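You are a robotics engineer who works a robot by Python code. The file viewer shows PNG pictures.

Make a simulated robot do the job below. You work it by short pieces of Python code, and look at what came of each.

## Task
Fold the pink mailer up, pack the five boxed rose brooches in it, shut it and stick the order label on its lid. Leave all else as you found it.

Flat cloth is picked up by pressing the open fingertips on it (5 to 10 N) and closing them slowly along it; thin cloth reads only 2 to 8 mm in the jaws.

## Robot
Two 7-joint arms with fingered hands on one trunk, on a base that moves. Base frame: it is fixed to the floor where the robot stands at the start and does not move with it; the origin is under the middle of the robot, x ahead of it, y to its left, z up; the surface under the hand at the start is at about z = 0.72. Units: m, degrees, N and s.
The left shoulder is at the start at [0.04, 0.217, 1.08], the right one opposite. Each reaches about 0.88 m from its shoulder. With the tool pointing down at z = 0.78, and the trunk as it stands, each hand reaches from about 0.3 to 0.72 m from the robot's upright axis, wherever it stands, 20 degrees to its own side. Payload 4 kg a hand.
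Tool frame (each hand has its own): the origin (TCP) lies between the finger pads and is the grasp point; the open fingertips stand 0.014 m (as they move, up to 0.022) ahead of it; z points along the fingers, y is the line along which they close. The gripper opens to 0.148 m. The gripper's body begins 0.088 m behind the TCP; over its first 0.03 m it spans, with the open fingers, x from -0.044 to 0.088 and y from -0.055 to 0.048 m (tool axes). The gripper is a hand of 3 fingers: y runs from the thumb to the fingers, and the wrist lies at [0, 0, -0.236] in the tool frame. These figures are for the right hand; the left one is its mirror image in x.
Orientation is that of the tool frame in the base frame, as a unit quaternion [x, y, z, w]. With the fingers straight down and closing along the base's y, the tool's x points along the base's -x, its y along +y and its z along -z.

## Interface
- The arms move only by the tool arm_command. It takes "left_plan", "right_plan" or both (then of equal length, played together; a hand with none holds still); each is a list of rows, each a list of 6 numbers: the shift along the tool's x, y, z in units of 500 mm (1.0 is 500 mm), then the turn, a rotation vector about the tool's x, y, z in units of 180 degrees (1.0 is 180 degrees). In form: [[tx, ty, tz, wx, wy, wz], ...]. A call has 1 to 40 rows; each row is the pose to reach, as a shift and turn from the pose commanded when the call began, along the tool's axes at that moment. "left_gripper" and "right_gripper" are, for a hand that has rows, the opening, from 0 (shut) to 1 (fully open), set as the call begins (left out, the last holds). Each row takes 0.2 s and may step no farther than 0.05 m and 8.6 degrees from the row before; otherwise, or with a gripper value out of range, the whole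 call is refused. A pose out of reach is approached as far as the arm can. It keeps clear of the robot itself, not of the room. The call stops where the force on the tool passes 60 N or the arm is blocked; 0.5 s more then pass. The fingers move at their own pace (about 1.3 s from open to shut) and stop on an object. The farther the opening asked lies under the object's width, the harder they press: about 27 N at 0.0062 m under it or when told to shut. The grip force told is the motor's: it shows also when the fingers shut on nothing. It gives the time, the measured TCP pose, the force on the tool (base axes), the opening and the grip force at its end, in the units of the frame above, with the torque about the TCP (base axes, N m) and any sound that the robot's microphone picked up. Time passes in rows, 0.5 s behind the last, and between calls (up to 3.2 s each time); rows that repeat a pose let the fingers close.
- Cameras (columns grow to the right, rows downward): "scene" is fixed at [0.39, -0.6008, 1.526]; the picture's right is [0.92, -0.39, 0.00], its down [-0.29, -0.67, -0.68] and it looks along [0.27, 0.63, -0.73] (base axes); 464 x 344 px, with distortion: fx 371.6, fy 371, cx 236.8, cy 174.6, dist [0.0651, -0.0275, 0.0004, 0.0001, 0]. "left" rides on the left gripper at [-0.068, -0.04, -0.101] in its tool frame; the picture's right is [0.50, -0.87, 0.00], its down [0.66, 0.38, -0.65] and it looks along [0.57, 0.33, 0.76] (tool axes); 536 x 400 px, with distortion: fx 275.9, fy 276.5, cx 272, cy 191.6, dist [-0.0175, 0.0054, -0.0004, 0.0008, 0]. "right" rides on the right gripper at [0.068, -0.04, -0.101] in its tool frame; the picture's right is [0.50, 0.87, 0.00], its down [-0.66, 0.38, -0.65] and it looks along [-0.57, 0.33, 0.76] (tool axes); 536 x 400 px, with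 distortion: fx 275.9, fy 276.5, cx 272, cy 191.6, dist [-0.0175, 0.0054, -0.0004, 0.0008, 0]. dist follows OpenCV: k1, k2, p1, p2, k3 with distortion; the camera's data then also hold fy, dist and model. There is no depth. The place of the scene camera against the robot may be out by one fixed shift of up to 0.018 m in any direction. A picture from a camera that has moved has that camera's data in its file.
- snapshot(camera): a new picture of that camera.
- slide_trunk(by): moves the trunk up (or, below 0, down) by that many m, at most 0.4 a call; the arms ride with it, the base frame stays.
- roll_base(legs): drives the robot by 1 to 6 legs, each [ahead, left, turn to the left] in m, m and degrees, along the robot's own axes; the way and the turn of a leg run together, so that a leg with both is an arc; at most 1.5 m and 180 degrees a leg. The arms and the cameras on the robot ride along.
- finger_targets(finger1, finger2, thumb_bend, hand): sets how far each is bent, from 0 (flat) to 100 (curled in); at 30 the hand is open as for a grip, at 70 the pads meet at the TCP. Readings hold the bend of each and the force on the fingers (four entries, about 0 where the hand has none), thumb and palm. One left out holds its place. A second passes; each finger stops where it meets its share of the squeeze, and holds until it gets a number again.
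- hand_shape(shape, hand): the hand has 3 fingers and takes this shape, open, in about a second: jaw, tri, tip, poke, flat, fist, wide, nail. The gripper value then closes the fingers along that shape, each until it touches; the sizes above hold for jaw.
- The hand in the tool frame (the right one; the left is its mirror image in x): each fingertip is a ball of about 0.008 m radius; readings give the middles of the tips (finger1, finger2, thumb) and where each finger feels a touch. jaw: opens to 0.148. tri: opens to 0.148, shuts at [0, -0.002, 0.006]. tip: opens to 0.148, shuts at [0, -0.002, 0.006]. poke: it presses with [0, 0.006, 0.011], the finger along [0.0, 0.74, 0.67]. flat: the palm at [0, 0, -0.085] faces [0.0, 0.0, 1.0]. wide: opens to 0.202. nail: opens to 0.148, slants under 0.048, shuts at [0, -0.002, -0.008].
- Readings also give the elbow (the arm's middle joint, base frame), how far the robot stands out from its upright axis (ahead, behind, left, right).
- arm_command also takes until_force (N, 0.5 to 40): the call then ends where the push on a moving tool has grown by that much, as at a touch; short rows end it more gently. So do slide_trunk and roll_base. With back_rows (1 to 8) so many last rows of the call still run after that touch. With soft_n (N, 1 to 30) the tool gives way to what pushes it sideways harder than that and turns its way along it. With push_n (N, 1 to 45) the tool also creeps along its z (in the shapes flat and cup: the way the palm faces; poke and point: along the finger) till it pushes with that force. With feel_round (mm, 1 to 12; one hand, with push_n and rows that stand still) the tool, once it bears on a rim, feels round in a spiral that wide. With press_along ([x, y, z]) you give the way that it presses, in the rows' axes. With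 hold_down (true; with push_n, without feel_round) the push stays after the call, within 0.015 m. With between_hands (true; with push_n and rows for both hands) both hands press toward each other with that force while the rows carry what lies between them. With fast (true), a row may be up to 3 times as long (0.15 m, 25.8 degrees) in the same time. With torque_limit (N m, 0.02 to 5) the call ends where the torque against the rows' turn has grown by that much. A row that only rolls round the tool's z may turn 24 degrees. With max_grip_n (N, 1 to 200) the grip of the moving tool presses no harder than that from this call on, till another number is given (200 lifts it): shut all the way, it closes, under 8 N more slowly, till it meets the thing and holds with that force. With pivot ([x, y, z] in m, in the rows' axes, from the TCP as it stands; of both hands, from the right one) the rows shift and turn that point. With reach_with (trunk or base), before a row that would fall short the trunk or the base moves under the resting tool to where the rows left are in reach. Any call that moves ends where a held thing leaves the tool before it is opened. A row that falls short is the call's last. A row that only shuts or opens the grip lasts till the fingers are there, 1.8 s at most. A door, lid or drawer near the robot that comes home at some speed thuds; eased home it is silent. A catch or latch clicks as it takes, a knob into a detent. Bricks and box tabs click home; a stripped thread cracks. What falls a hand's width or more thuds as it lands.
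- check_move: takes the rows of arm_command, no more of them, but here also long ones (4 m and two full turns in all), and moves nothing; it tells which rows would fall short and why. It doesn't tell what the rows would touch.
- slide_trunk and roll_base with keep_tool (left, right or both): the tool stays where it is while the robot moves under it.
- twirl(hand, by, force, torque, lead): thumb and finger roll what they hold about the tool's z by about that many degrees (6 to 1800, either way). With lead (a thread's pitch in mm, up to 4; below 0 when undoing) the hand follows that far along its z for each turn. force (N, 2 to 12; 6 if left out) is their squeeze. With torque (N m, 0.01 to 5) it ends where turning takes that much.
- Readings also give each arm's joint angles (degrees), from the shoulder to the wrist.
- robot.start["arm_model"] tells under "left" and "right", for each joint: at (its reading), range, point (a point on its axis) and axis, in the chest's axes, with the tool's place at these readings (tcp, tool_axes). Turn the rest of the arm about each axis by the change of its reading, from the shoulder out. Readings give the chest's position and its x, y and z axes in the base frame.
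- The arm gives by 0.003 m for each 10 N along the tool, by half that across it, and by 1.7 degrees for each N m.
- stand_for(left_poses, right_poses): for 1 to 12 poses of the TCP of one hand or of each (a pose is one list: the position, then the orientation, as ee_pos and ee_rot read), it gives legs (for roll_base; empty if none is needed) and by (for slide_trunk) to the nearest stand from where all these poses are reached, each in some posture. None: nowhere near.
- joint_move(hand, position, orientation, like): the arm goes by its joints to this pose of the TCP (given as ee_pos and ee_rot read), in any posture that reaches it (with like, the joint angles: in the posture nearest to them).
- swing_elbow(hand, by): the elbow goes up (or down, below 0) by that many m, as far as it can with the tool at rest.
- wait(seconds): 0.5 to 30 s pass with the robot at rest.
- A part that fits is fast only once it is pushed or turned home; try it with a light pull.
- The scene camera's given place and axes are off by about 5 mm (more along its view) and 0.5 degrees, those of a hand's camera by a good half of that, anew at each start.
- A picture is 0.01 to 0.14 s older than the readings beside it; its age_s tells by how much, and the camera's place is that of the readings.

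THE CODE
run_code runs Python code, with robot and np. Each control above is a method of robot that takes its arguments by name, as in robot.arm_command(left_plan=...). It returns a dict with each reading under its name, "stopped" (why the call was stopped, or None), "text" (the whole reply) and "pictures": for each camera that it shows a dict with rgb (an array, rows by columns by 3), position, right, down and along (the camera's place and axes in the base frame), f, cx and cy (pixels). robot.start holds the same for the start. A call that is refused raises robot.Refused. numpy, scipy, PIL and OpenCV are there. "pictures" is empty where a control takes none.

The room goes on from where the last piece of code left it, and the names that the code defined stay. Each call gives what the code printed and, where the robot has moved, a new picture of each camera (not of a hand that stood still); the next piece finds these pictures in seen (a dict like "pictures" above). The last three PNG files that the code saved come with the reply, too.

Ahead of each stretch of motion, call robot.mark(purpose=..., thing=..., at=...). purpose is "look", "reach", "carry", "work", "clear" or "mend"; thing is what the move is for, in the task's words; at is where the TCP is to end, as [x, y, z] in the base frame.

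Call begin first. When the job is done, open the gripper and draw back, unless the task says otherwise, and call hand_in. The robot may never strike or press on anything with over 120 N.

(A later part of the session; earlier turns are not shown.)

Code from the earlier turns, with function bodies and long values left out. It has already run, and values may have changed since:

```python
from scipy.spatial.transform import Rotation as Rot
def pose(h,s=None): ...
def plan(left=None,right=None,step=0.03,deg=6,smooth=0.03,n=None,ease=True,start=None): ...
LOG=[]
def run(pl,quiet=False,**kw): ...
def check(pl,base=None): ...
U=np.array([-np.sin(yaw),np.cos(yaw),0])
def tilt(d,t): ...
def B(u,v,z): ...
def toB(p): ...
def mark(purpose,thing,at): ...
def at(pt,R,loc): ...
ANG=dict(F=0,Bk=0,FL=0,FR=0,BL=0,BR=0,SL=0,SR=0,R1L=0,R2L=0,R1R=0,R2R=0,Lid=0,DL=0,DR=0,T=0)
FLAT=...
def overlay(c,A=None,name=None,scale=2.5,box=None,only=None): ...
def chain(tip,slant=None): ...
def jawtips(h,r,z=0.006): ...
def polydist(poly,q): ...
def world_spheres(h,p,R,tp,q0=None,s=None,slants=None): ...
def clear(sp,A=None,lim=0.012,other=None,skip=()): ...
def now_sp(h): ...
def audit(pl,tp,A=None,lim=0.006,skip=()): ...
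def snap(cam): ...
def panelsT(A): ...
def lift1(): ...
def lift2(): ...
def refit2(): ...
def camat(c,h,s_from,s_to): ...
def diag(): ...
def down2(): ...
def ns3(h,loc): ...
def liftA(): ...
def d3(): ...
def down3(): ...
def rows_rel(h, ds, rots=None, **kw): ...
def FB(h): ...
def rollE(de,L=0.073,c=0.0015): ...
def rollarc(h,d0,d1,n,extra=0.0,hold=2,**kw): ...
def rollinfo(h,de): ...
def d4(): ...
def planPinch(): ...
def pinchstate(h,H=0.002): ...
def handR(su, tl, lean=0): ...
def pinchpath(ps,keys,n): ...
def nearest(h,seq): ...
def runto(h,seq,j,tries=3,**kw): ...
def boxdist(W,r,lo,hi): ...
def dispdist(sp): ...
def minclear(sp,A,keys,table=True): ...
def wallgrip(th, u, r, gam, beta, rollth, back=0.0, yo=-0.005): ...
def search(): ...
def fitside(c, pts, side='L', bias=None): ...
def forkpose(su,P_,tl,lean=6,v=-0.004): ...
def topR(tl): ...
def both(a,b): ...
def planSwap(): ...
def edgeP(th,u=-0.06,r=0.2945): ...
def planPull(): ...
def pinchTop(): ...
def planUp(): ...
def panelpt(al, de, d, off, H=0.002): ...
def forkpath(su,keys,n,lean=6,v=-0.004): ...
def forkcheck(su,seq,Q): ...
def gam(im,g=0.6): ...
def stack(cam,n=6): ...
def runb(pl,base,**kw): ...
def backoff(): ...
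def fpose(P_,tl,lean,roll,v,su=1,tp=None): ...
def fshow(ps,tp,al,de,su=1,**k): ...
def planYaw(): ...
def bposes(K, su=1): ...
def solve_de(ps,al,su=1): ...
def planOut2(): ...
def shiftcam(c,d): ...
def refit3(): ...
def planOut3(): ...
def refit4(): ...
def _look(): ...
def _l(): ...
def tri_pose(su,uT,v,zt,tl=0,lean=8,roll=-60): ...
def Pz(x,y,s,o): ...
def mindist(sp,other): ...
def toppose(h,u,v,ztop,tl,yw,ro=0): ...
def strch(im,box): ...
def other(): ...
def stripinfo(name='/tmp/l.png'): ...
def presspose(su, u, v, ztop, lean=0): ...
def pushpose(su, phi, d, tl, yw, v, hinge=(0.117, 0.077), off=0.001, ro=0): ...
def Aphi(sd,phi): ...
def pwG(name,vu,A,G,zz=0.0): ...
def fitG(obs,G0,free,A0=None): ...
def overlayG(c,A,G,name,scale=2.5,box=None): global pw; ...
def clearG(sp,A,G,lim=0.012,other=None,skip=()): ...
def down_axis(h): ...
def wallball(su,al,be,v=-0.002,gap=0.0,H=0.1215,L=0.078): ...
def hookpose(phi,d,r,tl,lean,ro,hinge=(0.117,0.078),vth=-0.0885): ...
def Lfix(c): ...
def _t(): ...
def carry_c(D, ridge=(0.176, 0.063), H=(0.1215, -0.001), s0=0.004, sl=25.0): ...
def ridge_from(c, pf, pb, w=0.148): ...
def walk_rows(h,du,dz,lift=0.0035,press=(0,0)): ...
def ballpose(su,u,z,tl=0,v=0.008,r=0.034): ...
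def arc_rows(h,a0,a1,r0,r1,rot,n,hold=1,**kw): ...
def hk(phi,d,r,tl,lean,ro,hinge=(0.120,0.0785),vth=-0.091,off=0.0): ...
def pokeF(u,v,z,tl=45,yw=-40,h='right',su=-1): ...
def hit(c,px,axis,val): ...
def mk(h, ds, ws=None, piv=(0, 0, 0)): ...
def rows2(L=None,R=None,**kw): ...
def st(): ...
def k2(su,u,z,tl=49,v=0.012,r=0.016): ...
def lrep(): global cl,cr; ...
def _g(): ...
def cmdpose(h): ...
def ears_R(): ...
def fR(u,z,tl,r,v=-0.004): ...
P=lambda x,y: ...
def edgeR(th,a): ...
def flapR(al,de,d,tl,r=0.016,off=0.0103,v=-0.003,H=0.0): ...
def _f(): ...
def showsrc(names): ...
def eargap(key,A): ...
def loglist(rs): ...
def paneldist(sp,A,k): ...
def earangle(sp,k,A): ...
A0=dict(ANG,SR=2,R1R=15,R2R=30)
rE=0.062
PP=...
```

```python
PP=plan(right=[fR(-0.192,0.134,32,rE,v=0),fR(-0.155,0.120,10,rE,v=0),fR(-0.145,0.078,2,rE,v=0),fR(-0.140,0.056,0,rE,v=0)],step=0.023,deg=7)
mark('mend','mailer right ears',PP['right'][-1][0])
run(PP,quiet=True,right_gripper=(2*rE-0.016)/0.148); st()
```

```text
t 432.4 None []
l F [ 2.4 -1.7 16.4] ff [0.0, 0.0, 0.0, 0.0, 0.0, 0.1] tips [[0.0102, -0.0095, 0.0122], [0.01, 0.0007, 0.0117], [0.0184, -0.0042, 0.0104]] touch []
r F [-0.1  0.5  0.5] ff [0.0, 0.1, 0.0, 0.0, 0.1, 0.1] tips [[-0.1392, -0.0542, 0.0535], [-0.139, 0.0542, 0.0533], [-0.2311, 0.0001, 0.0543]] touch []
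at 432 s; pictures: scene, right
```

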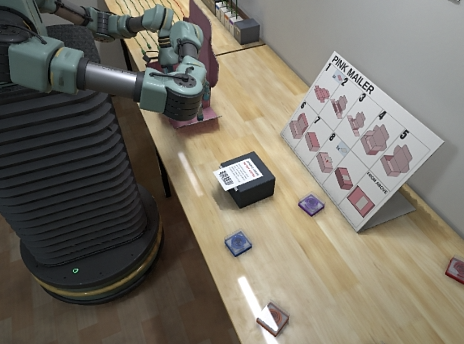

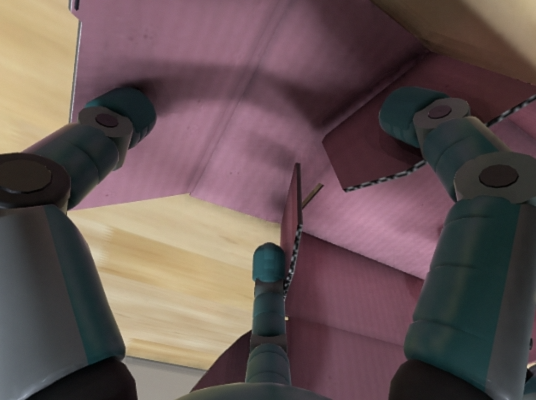

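```python
cr=seen['right']; overlay(cr,A0,'r.png',2.5,only=['SR','R1R','R2R','FR','BR'])
PP=plan(right=[fR(-0.12,0.052,0,rE,v=0),fR(-0.078,0.048,0,rE,v=0)],step=0.008,ease=False)
mark('work','mailer right ears',PP['right'][-1][0])
run(PP,quiet=True,until_force=12); st()
```

```text
t 435.5 None []
l F [ 2.4 -2.5 16. ] ff [0.0, 0.0, 0.0, 0.0, 0.0, 0.0] tips [[0.0102, -0.0095, 0.0122], [0.01, 0.0007, 0.0117], [0.0184, -0.0042, 0.0104]] touch []
r F [-1.1 -0.2  0. ] ff [0.8, 0.7, 0.0, 0.0, 0.0, 0.0] tips [[-0.0791, -0.0532, 0.0488], [-0.0792, 0.056, 0.0486], [-0.1731, 0.0007, 0.049]] touch [[-0.0723, -0.0683, 0.0693], [-0.0747, 0.0701, 0.0685], None]
at 436 s; pictures: scene, right, r.png
```

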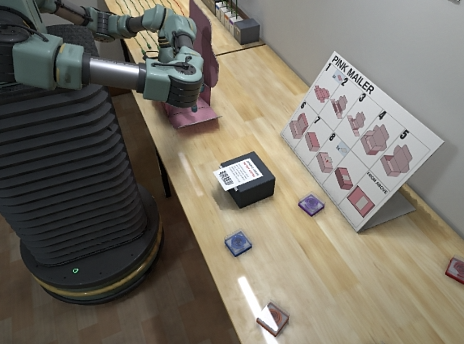

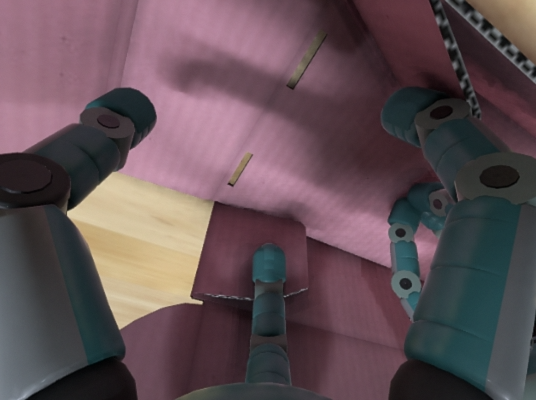

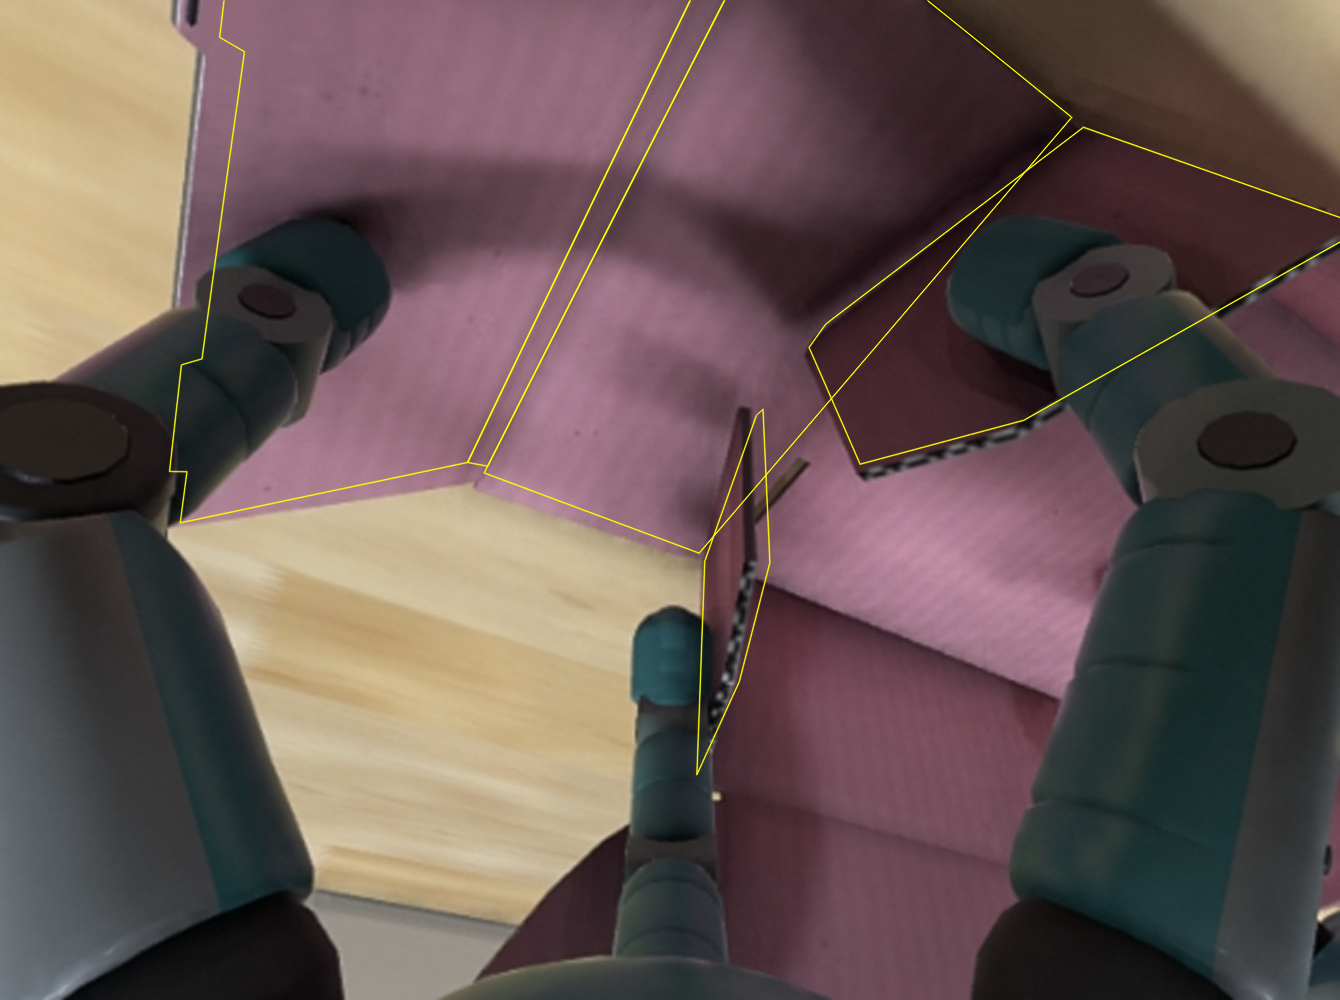

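```python
cr=seen['right']; cl=Lfix(snap('left'))
A1=dict(A0,FR=160,BR=158,R2R=26)
overlay(dict(cr,rgb=gam(cr['rgb'],0.7)),A1,'r.png',2.5,only=['SR','FR','BR','F','Bk'])
overlay(dict(cl,rgb=gam(cl['rgb'],0.7)),A1,'l.png',2.5,only=['SR','FR','BR','F','Bk'])
sp=now_sp('right'); print(earangle(sp,'FR',A0),earangle(sp,'BR',A0))
```

```text
(np.float64(157.0), 'f1-tip', [-0.08, -0.054, 0.049]) (np.float64(159.0), 'f2-tip', [-0.08, 0.056, 0.049])
at 436 s; pictures: r.png, l.png
```

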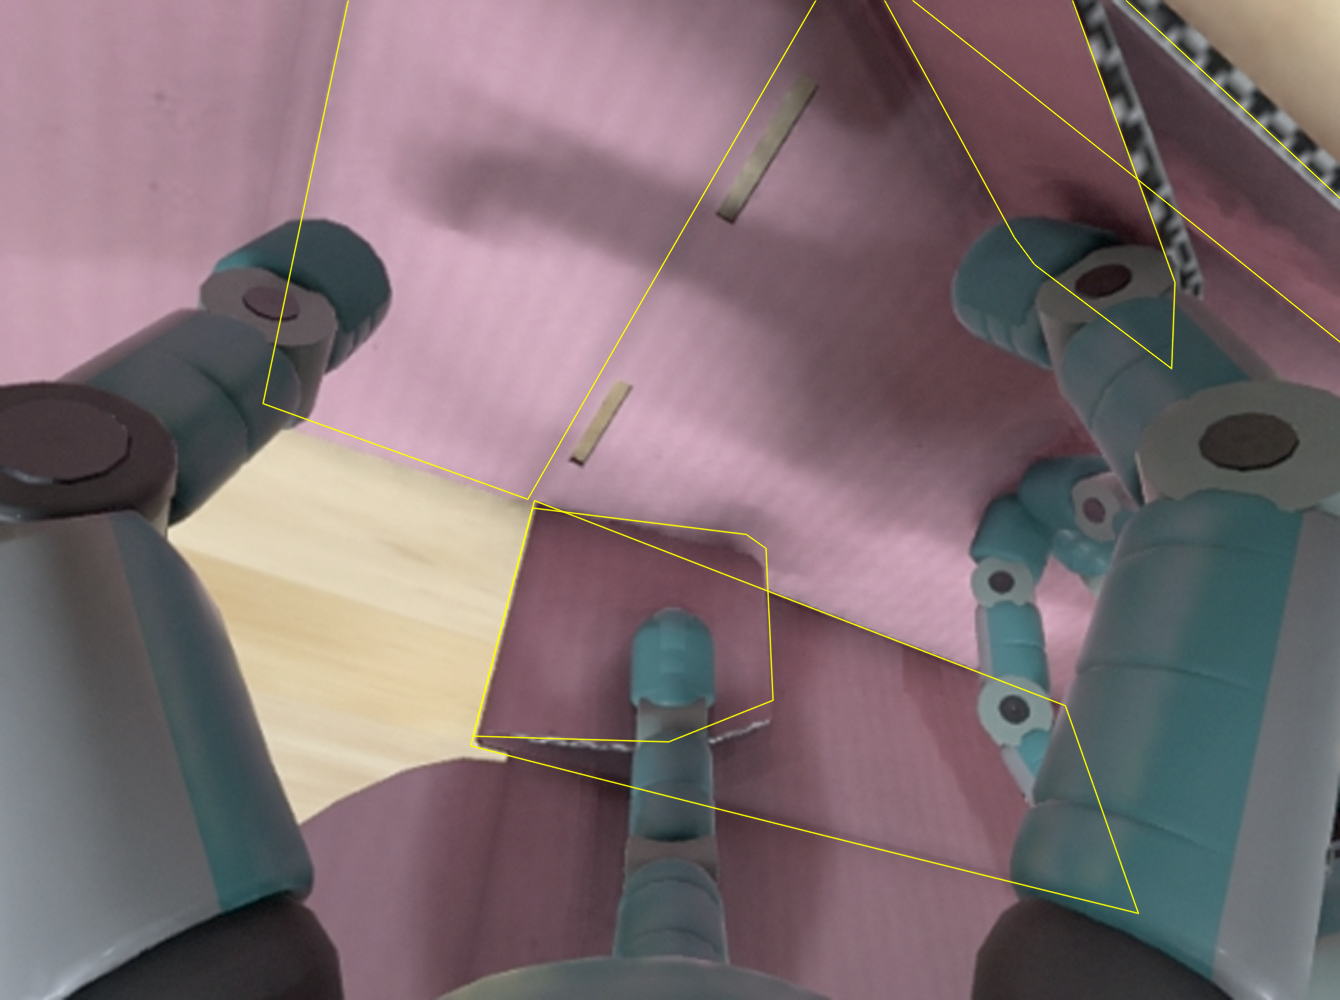

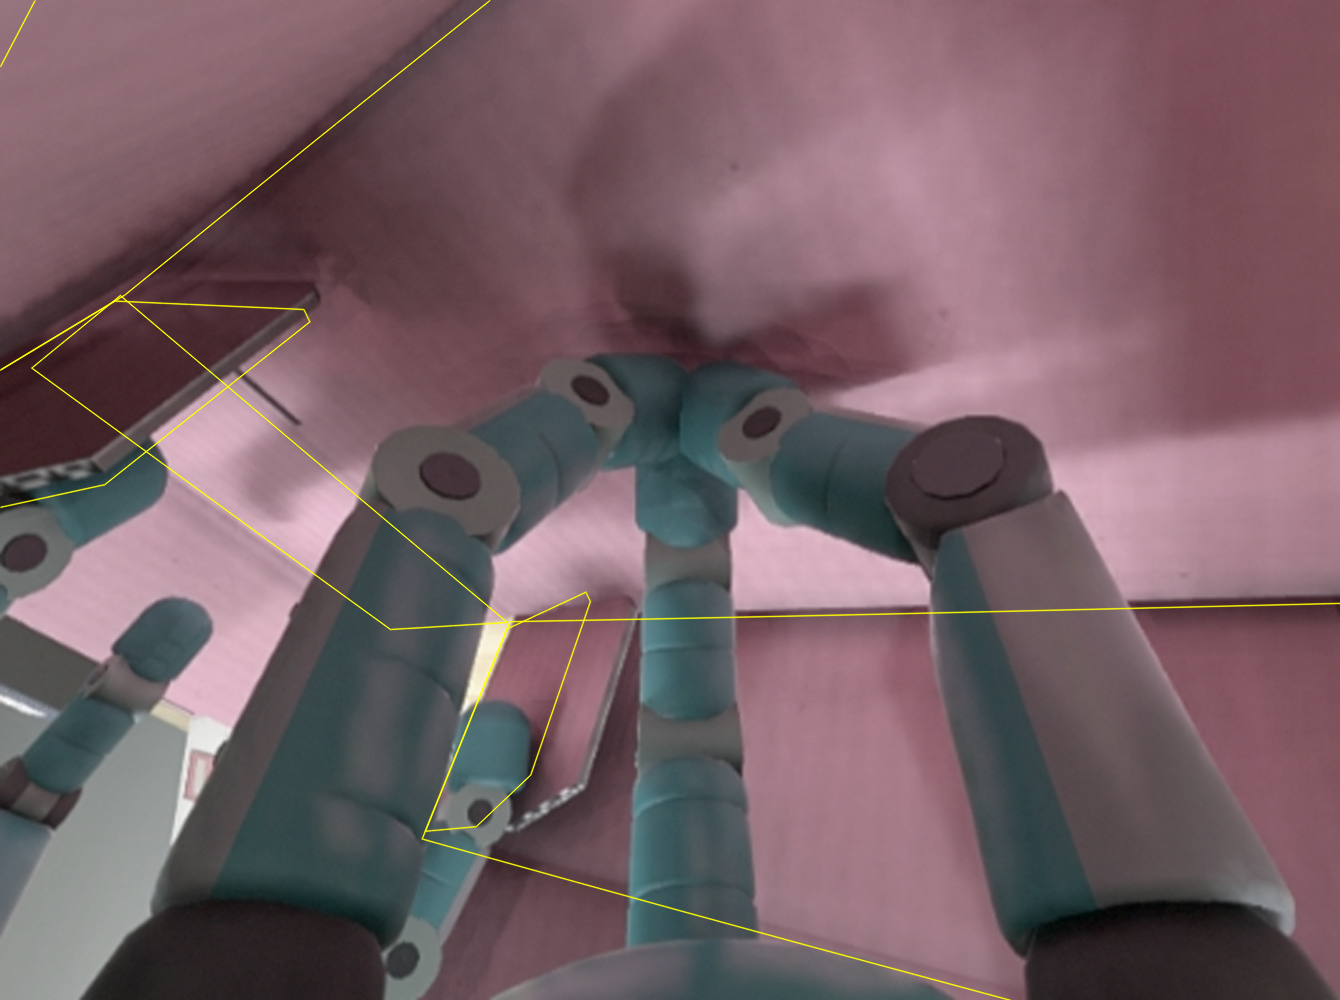

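```python
rE=0.066
PP=plan(right=[fR(-0.076,0.048,0,rE,v=0)],n=2,ease=False)
run(PP,quiet=True,right_gripper=(2*rE-0.016)/0.148); st()
A0=dict(A0,R2R=27,FR=82,BR=82)
PP=plan(right=[fR(-0.105,0.088,3,0.04,v=0),fR(-0.19,0.105,25,0.016,v=-0.002),fR(-0.27,0.088,48,0.016,v=-0.003),fR(-0.283,0.05,50,0.016,v=-0.003)],step=0.03,deg=7)
check(PP); audit(PP,{'right':jawtips('right',0.016)},A0,0.008)
```

```text
t 436.6 None []
l F [ 2.3 -2.2 16.7] ff [0.0, 0.1, 0.0, 0.0, 0.0, 0.0] tips [[0.0102, -0.0095, 0.0122], [0.01, 0.0007, 0.0117], [0.0184, -0.0042, 0.0104]] touch []
r F [-1.2 -0.1  0.4] ff [0.5, 0.7, 0.0, 0.0, 0.0, 0.0] tips [[-0.073, -0.0586, 0.0499], [-0.0731, 0.0597, 0.0494], [-0.1729, 0.001, 0.0498]] touch [[-0.0694, -0.0718, 0.0699], [-0.0691, 0.073, 0.0694], None]
every row is in reach
right fingertips at the last pose, as now bent (base frame): [[0.59, 0.287, 0.792], [0.708, 0.289, 0.792], [0.65, 0.225, 0.715]]
audit 9 rows:
  0 r: th-tip:FR=3 th-tip:BR=3
at 437 s; pictures: scene, right
```

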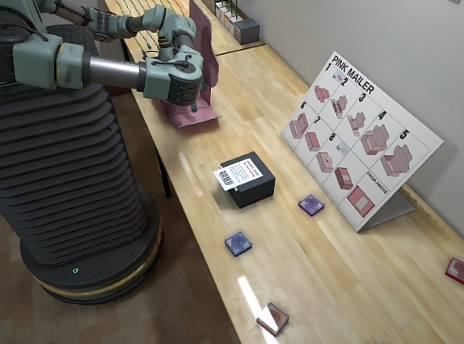

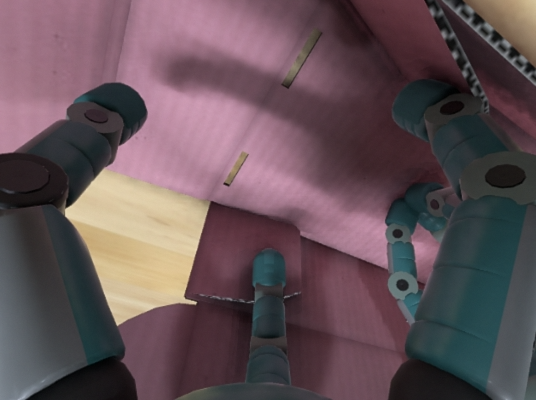

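```python
mark('reach','mailer right side wall',PP['right'][-1][0])
run(PP,quiet=True,right_gripper=0.108); st()
cl=Lfix(snap('left')); cr=seen['right']
overlay(dict(cr,rgb=gam(cr['rgb'],0.7)),A0,'r.png',2.5,only=['SR','FR','BR','R2R'])
overlay(dict(cl,rgb=gam(cl['rgb'],0.7)),A0,'l.png',2.5,only=['SR','FR','BR'])
```

```text
Traceback (most recent call last):
  File "code310", line 2, in <module>
    run(PP,quiet=True,right_gripper=0.108); st()
    ~~~^^^^^^^^^^^^^^^^^^^^^^^^^^^^^^^^^^^
  File "code8", line 67, in run
    r=upd(robot.arm_command(**a,**kw),tuple(pl),quiet)
          ~~~~~~~~~~~~~~~~~^^^^^^^^^^
Refused: row 5 steps farther than a row can; nothing moved
at 437 s; pictures: scene
```

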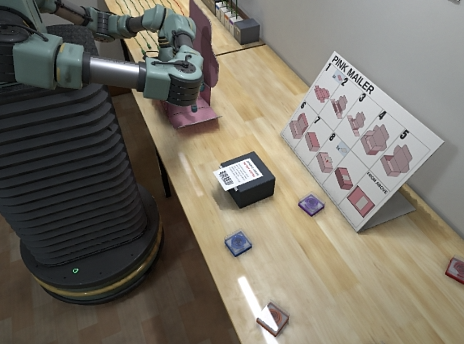

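```python
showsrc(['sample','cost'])
def maxstep(pl):
    out={}
    for h,seq in pl.items():
        s=[pose(h)]+list(seq)
        out[h]=(round(max(np.linalg.norm(a[0]-b[0]) for a,b in zip(s,s[1:])),4),round(max(np.degrees((a[1].inv()*b[1]).magnitude()) for a,b in zip(s,s[1:])),2))
    return out
PP=plan(right=[fR(-0.105,0.088,3,0.04,v=0),fR(-0.19,0.105,25,0.016,v=-0.002),fR(-0.27,0.088,48,0.016,v=-0.003),fR(-0.283,0.05,50,0.016,v=-0.003)],step=0.028,deg=6)
print(maxstep(PP))
run(PP,quiet=True,right_gripper=0.108); st()
cl=Lfix(snap('left')); cr=snap('right')
overlay(dict(cr,rgb=gam(cr['rgb'],0.7)),A0,'r.png',2.5,only=['SR','FR','BR','R2R'])
overlay(dict(cl,rgb=gam(cl['rgb'],0.7)),A0,'l.png',2.5,only=['SR','FR','BR'])
```

```text
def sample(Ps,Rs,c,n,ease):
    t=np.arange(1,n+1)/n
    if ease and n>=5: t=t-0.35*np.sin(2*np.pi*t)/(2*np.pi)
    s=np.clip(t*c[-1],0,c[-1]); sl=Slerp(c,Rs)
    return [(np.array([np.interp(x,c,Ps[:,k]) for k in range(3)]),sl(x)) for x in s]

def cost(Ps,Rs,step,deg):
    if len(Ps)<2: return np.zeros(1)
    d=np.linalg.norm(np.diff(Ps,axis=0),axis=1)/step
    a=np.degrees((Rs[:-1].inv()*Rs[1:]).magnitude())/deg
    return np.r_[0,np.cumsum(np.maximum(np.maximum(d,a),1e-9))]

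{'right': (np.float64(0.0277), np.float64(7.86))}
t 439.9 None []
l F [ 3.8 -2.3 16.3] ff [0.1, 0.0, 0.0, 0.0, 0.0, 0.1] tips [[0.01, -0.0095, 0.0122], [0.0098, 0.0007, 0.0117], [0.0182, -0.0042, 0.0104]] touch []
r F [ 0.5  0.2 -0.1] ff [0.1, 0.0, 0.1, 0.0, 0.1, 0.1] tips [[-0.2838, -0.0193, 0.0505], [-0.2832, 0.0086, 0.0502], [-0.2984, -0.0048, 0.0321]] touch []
at 440 s; pictures: scene, right, r.png, l.png
```

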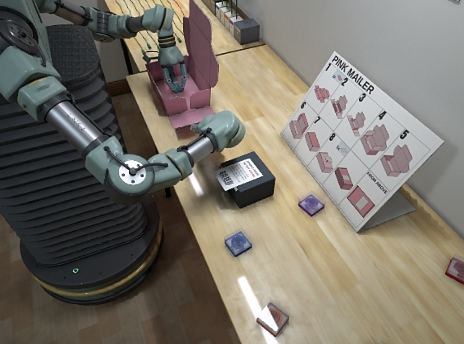

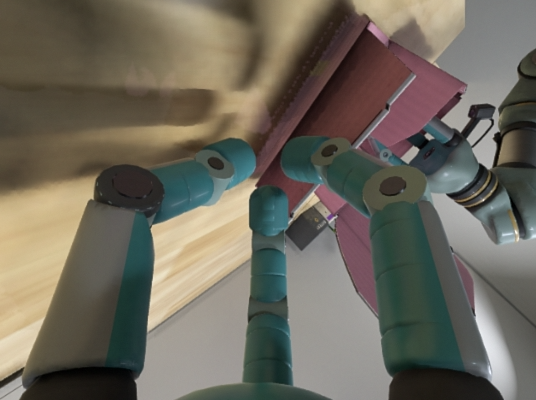

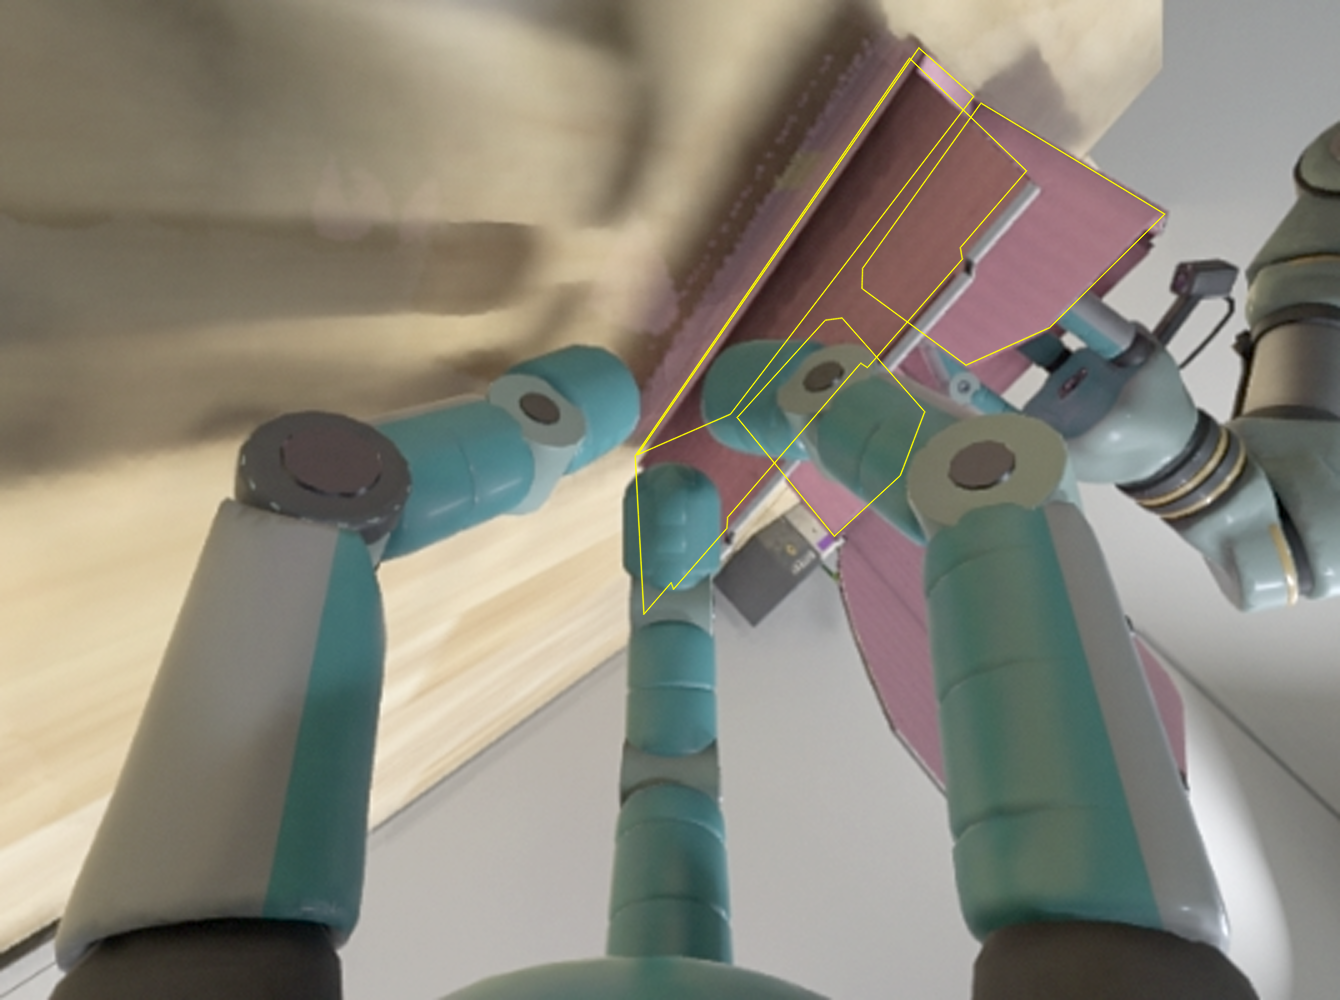

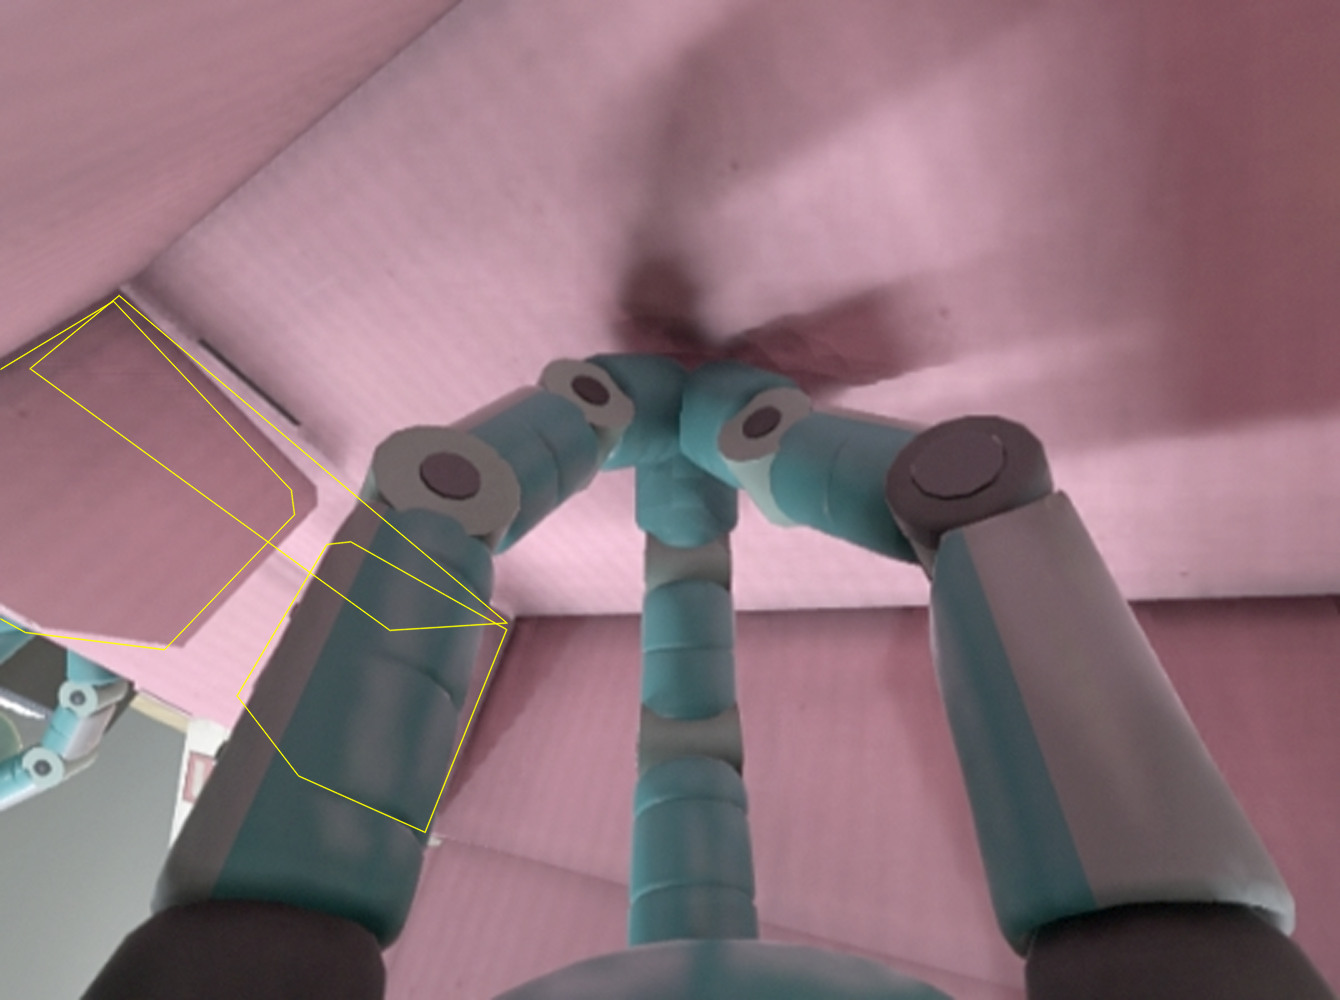

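```python
ANG.update(SR=2,R1R=15,R2R=29,FR=84,BR=84)
way=[fR(-0.262,0.036,50,0.016,v=-0.003),fR(-0.235,0.031,50,0.016,v=-0.003),flapR(10,56,0.021,50)]+[flapR(a,d,0.021,50) for a,d in ((18,63),(28,66),(38,66),(47,66),(55,66))]
PP=plan(right=way,step=0.016,deg=6,smooth=0.008,ease=False); PP['right'].append(PP['right'][-1])
print(len(PP['right']),maxstep(PP)); check(PP); audit(PP,{'right':jawtips('right',0.016)},ANG,0.004,skip=('R2R','R1R','SR'))
mark('work','mailer right side wall',PP['right'][-1][0])
run(PP,quiet=True); st()
cl=Lfix(snap('left')); cr=snap('right'); A1=dict(ANG,SR=55,R1R=25,R2R=41)
overlay(dict(cr,rgb=gam(cr['rgb'],0.7)),A1,'r.png',2.5,only=['SR','FR','R2R'])
overlay(dict(cl,rgb=gam(cl['rgb'],0.7)),A1,'l.png',2.5,only=['SR','FR','R2R'])
```

```text
11 {'right': (np.float64(0.0152), np.float64(0.26))}
every row is in reach
right fingertips at the last pose, as now bent (base frame): [[0.637, 0.394, 0.811], [0.665, 0.394, 0.811], [0.651, 0.378, 0.793]]
audit 11 rows:
t 442.8 None []
l F [ 2.8 -1.4 16.2] ff [0.0, 0.0, 0.0, 0.0, 0.1, 0.0] tips [[0.0101, -0.0094, 0.0122], [0.0099, 0.0008, 0.0117], [0.0183, -0.0041, 0.0104]] touch []
r F [-1.2  0.4  0.1] ff [1.2, 0.1, 0.1, 0.0, 0.0, 0.1] tips [[-0.1613, -0.0128, 0.0893], [-0.1617, 0.0138, 0.0892], [-0.1768, 0.0003, 0.0711]] touch [[-0.1521, -0.01, 0.0867], None, None]
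at 443 s; pictures: scene, right, r.png, l.png
```

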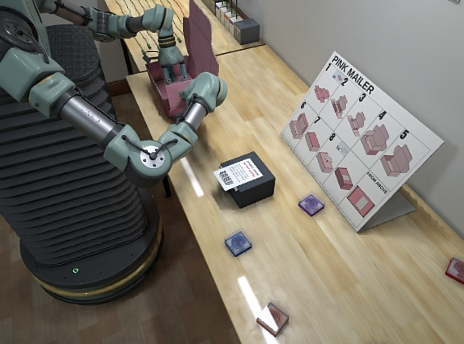

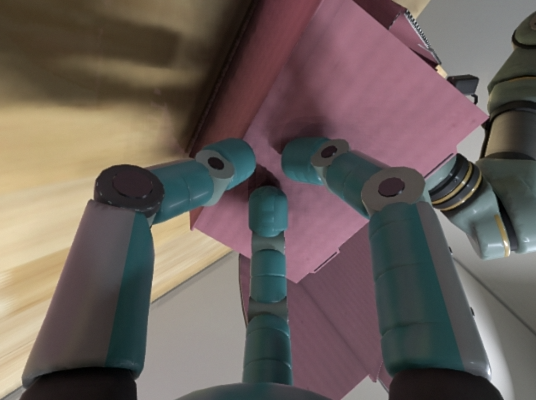

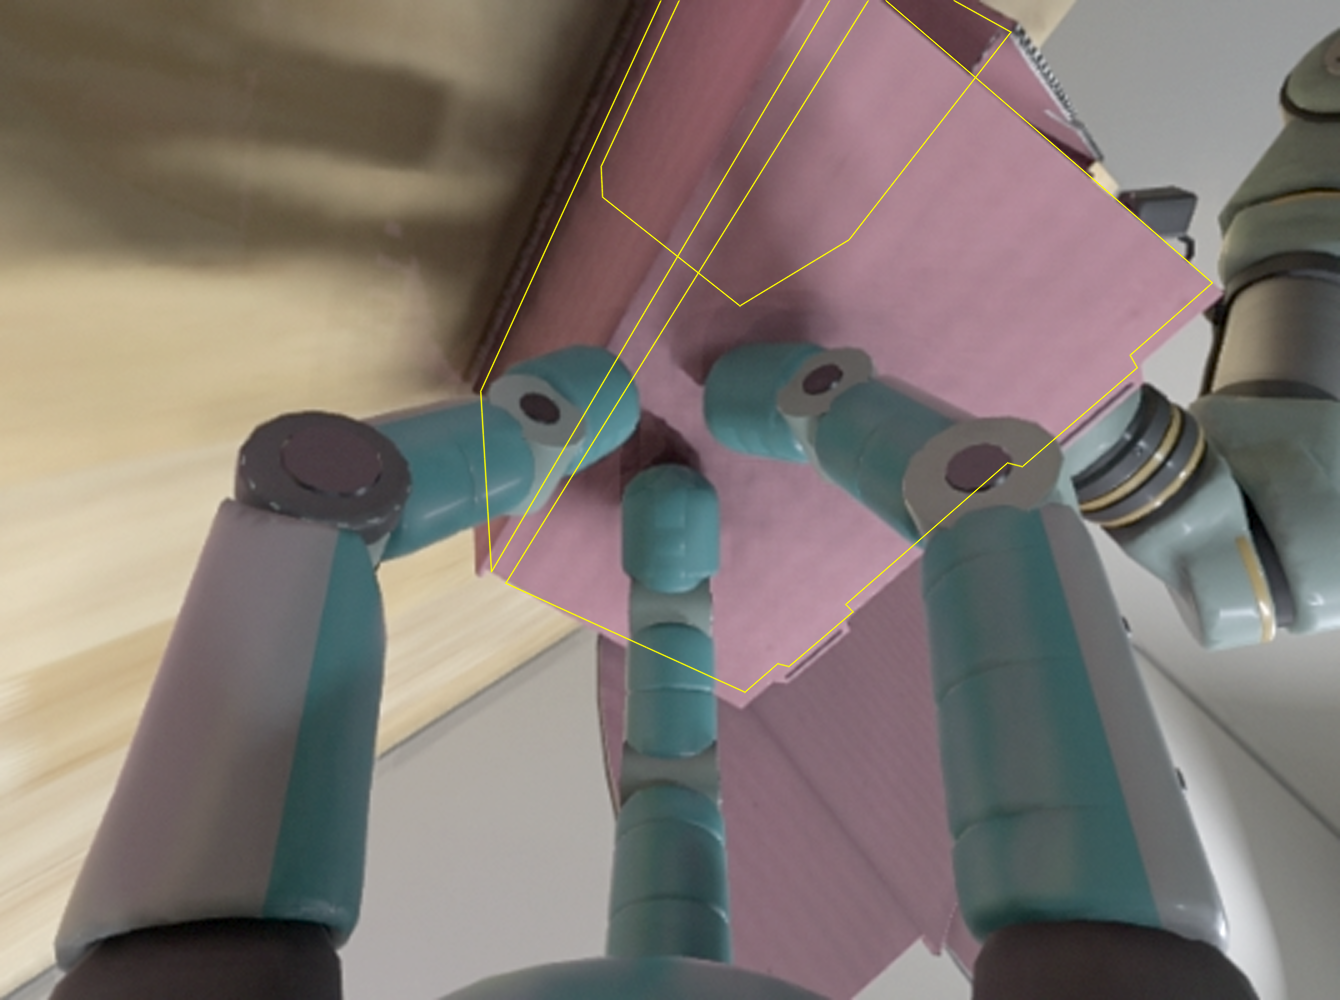

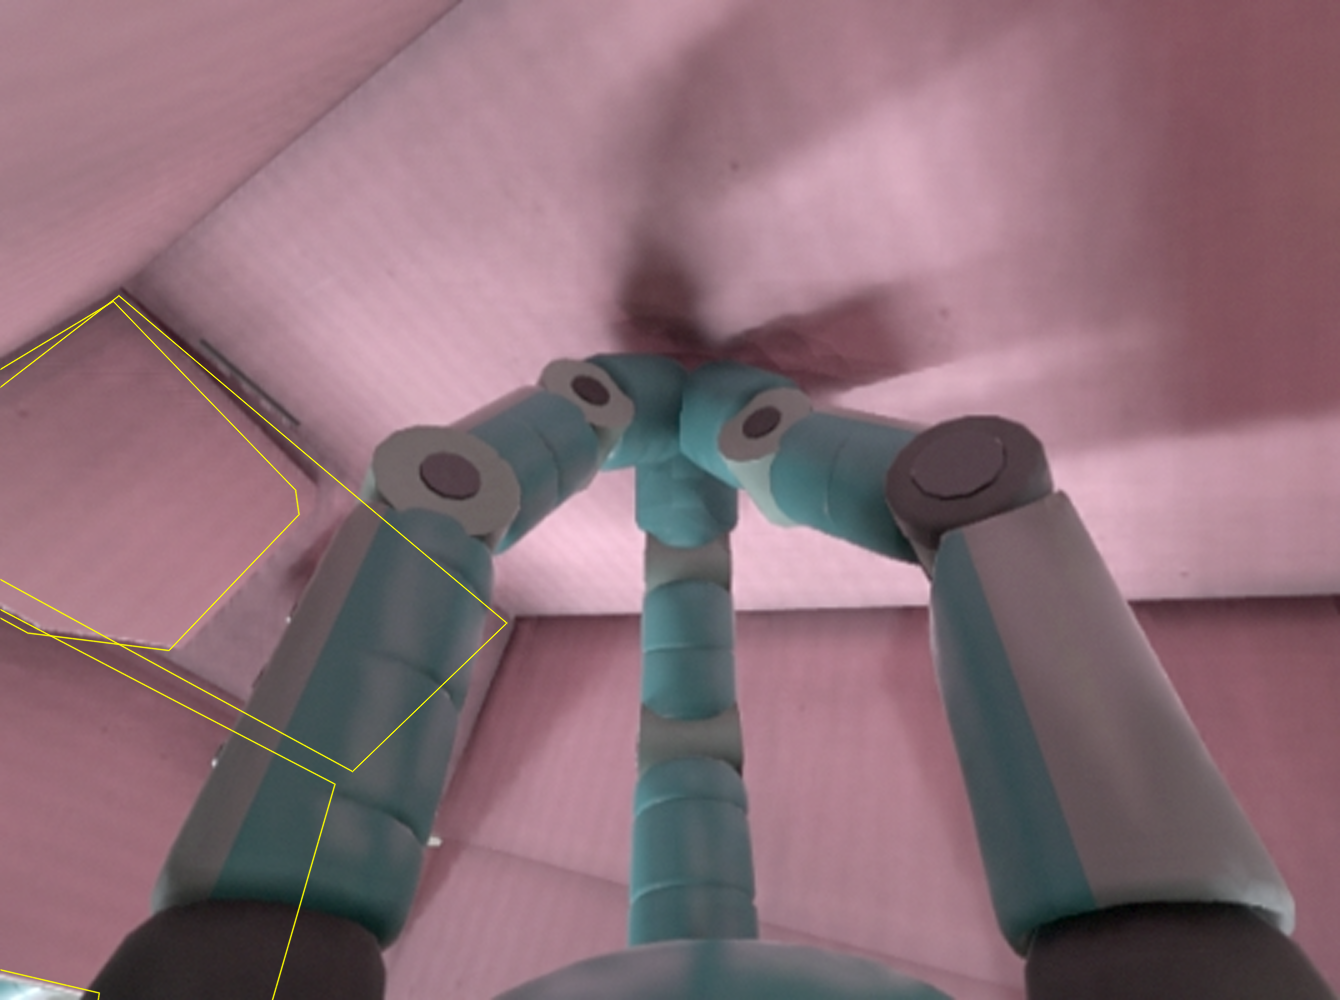

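```python
def thR(u,z,tl,r,v=-0.002): return at(B(u,v,z),tilt(U,tl),(0,-r,0.006))
r2=0.034
way=[flapR(a,d,dd,tl,r=r2,v=-0.002) for a,d,dd,tl in ((63,66,0.024,50),(72,66,0.025,49),(81,66,0.026,48))]+[thR(-0.1315,0.063,47,r2),thR(-0.131,0.0625,40,r2),thR(-0.131,0.062,30,r2),thR(-0.131,0.062,20,r2),thR(-0.131,0.061,10,r2)]
for p,R in way: print(toB(p+R.apply(jawtips('right',r2)[[0,2]])).round(4).tolist())
PP=plan(right=way,step=0.013,deg=6,smooth=0.006,ease=False); PP['right'].append(PP['right'][-1])
print(len(PP['right']),maxstep(PP)); check(PP); audit(PP,{'right':jawtips('right',r2)},dict(ANG,SR=90,R1R=45,R2R=45,FR=90,BR=90),0.004,skip=('R2R','R1R','SR'))
```

```text
[[-0.1468, -0.0314, 0.097], [-0.1796, -0.002, 0.058]]
[[-0.1304, -0.0314, 0.1006], [-0.1639, -0.002, 0.0621]]
[[-0.1136, -0.0314, 0.1015], [-0.1477, -0.002, 0.0636]]
[[-0.0967, -0.0314, 0.1003], [-0.1315, -0.002, 0.063]]
[[-0.0919, -0.0314, 0.0953], [-0.131, -0.002, 0.0625]]
[[-0.0868, -0.0314, 0.0875], [-0.131, -0.002, 0.062]]
[[-0.0831, -0.0314, 0.0794], [-0.131, -0.002, 0.062]]
[[-0.0808, -0.0314, 0.0699], [-0.131, -0.002, 0.061]]
12 {'right': (np.float64(0.0125), np.float64(5.78))}
every row is in reach
right fingertips at the last pose, as now bent (base frame): [[0.635, 0.465, 0.79], [0.662, 0.466, 0.79], [0.649, 0.442, 0.786]]
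audit 12 rows:
at 443 s; pictures: scene
```

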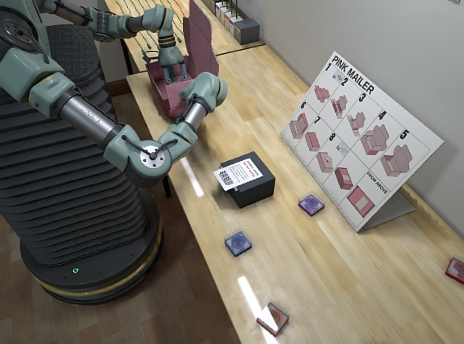

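```python
mark('work','mailer right side wall',PP['right'][-1][0])
run(PP,quiet=True,right_gripper=(2*r2-0.016)/0.148,max_grip_n=200); st()
cl=Lfix(snap('left')); cr=snap('right'); A1=dict(ANG,SR=90,R1R=58,R2R=60,FR=90,BR=90)
overlay(dict(cr,rgb=gam(cr['rgb'],0.7)),A1,'r.png',2.5,only=['SR','R1R','R2R'])
overlay(dict(cl,rgb=gam(cl['rgb'],0.7)),A1,'l.png',2.5,only=['SR','FR','R2R'])
```

```text
t 445.8 None []
l F [ 1.6 -2.  16.5] ff [0.0, 0.0, 0.0, 0.0, 0.0, 0.0] tips [[0.0101, -0.0094, 0.0121], [0.0099, 0.0008, 0.0116], [0.0183, -0.0041, 0.0103]] touch []
r F [-1.5  0.9  5.9] ff [4.5, 0.3, 0.0, 0.0, 0.9, 0.1] tips [[-0.0835, -0.0241, 0.0736], [-0.0825, 0.0253, 0.0721], [-0.127, -0.0018, 0.0627]] touch [[-0.0868, -0.0253, 0.0634], [-0.0854, 0.0285, 0.0619], [-0.121, -0.0012, 0.0634]]
at 446 s; pictures: scene, right, r.png, l.png
```

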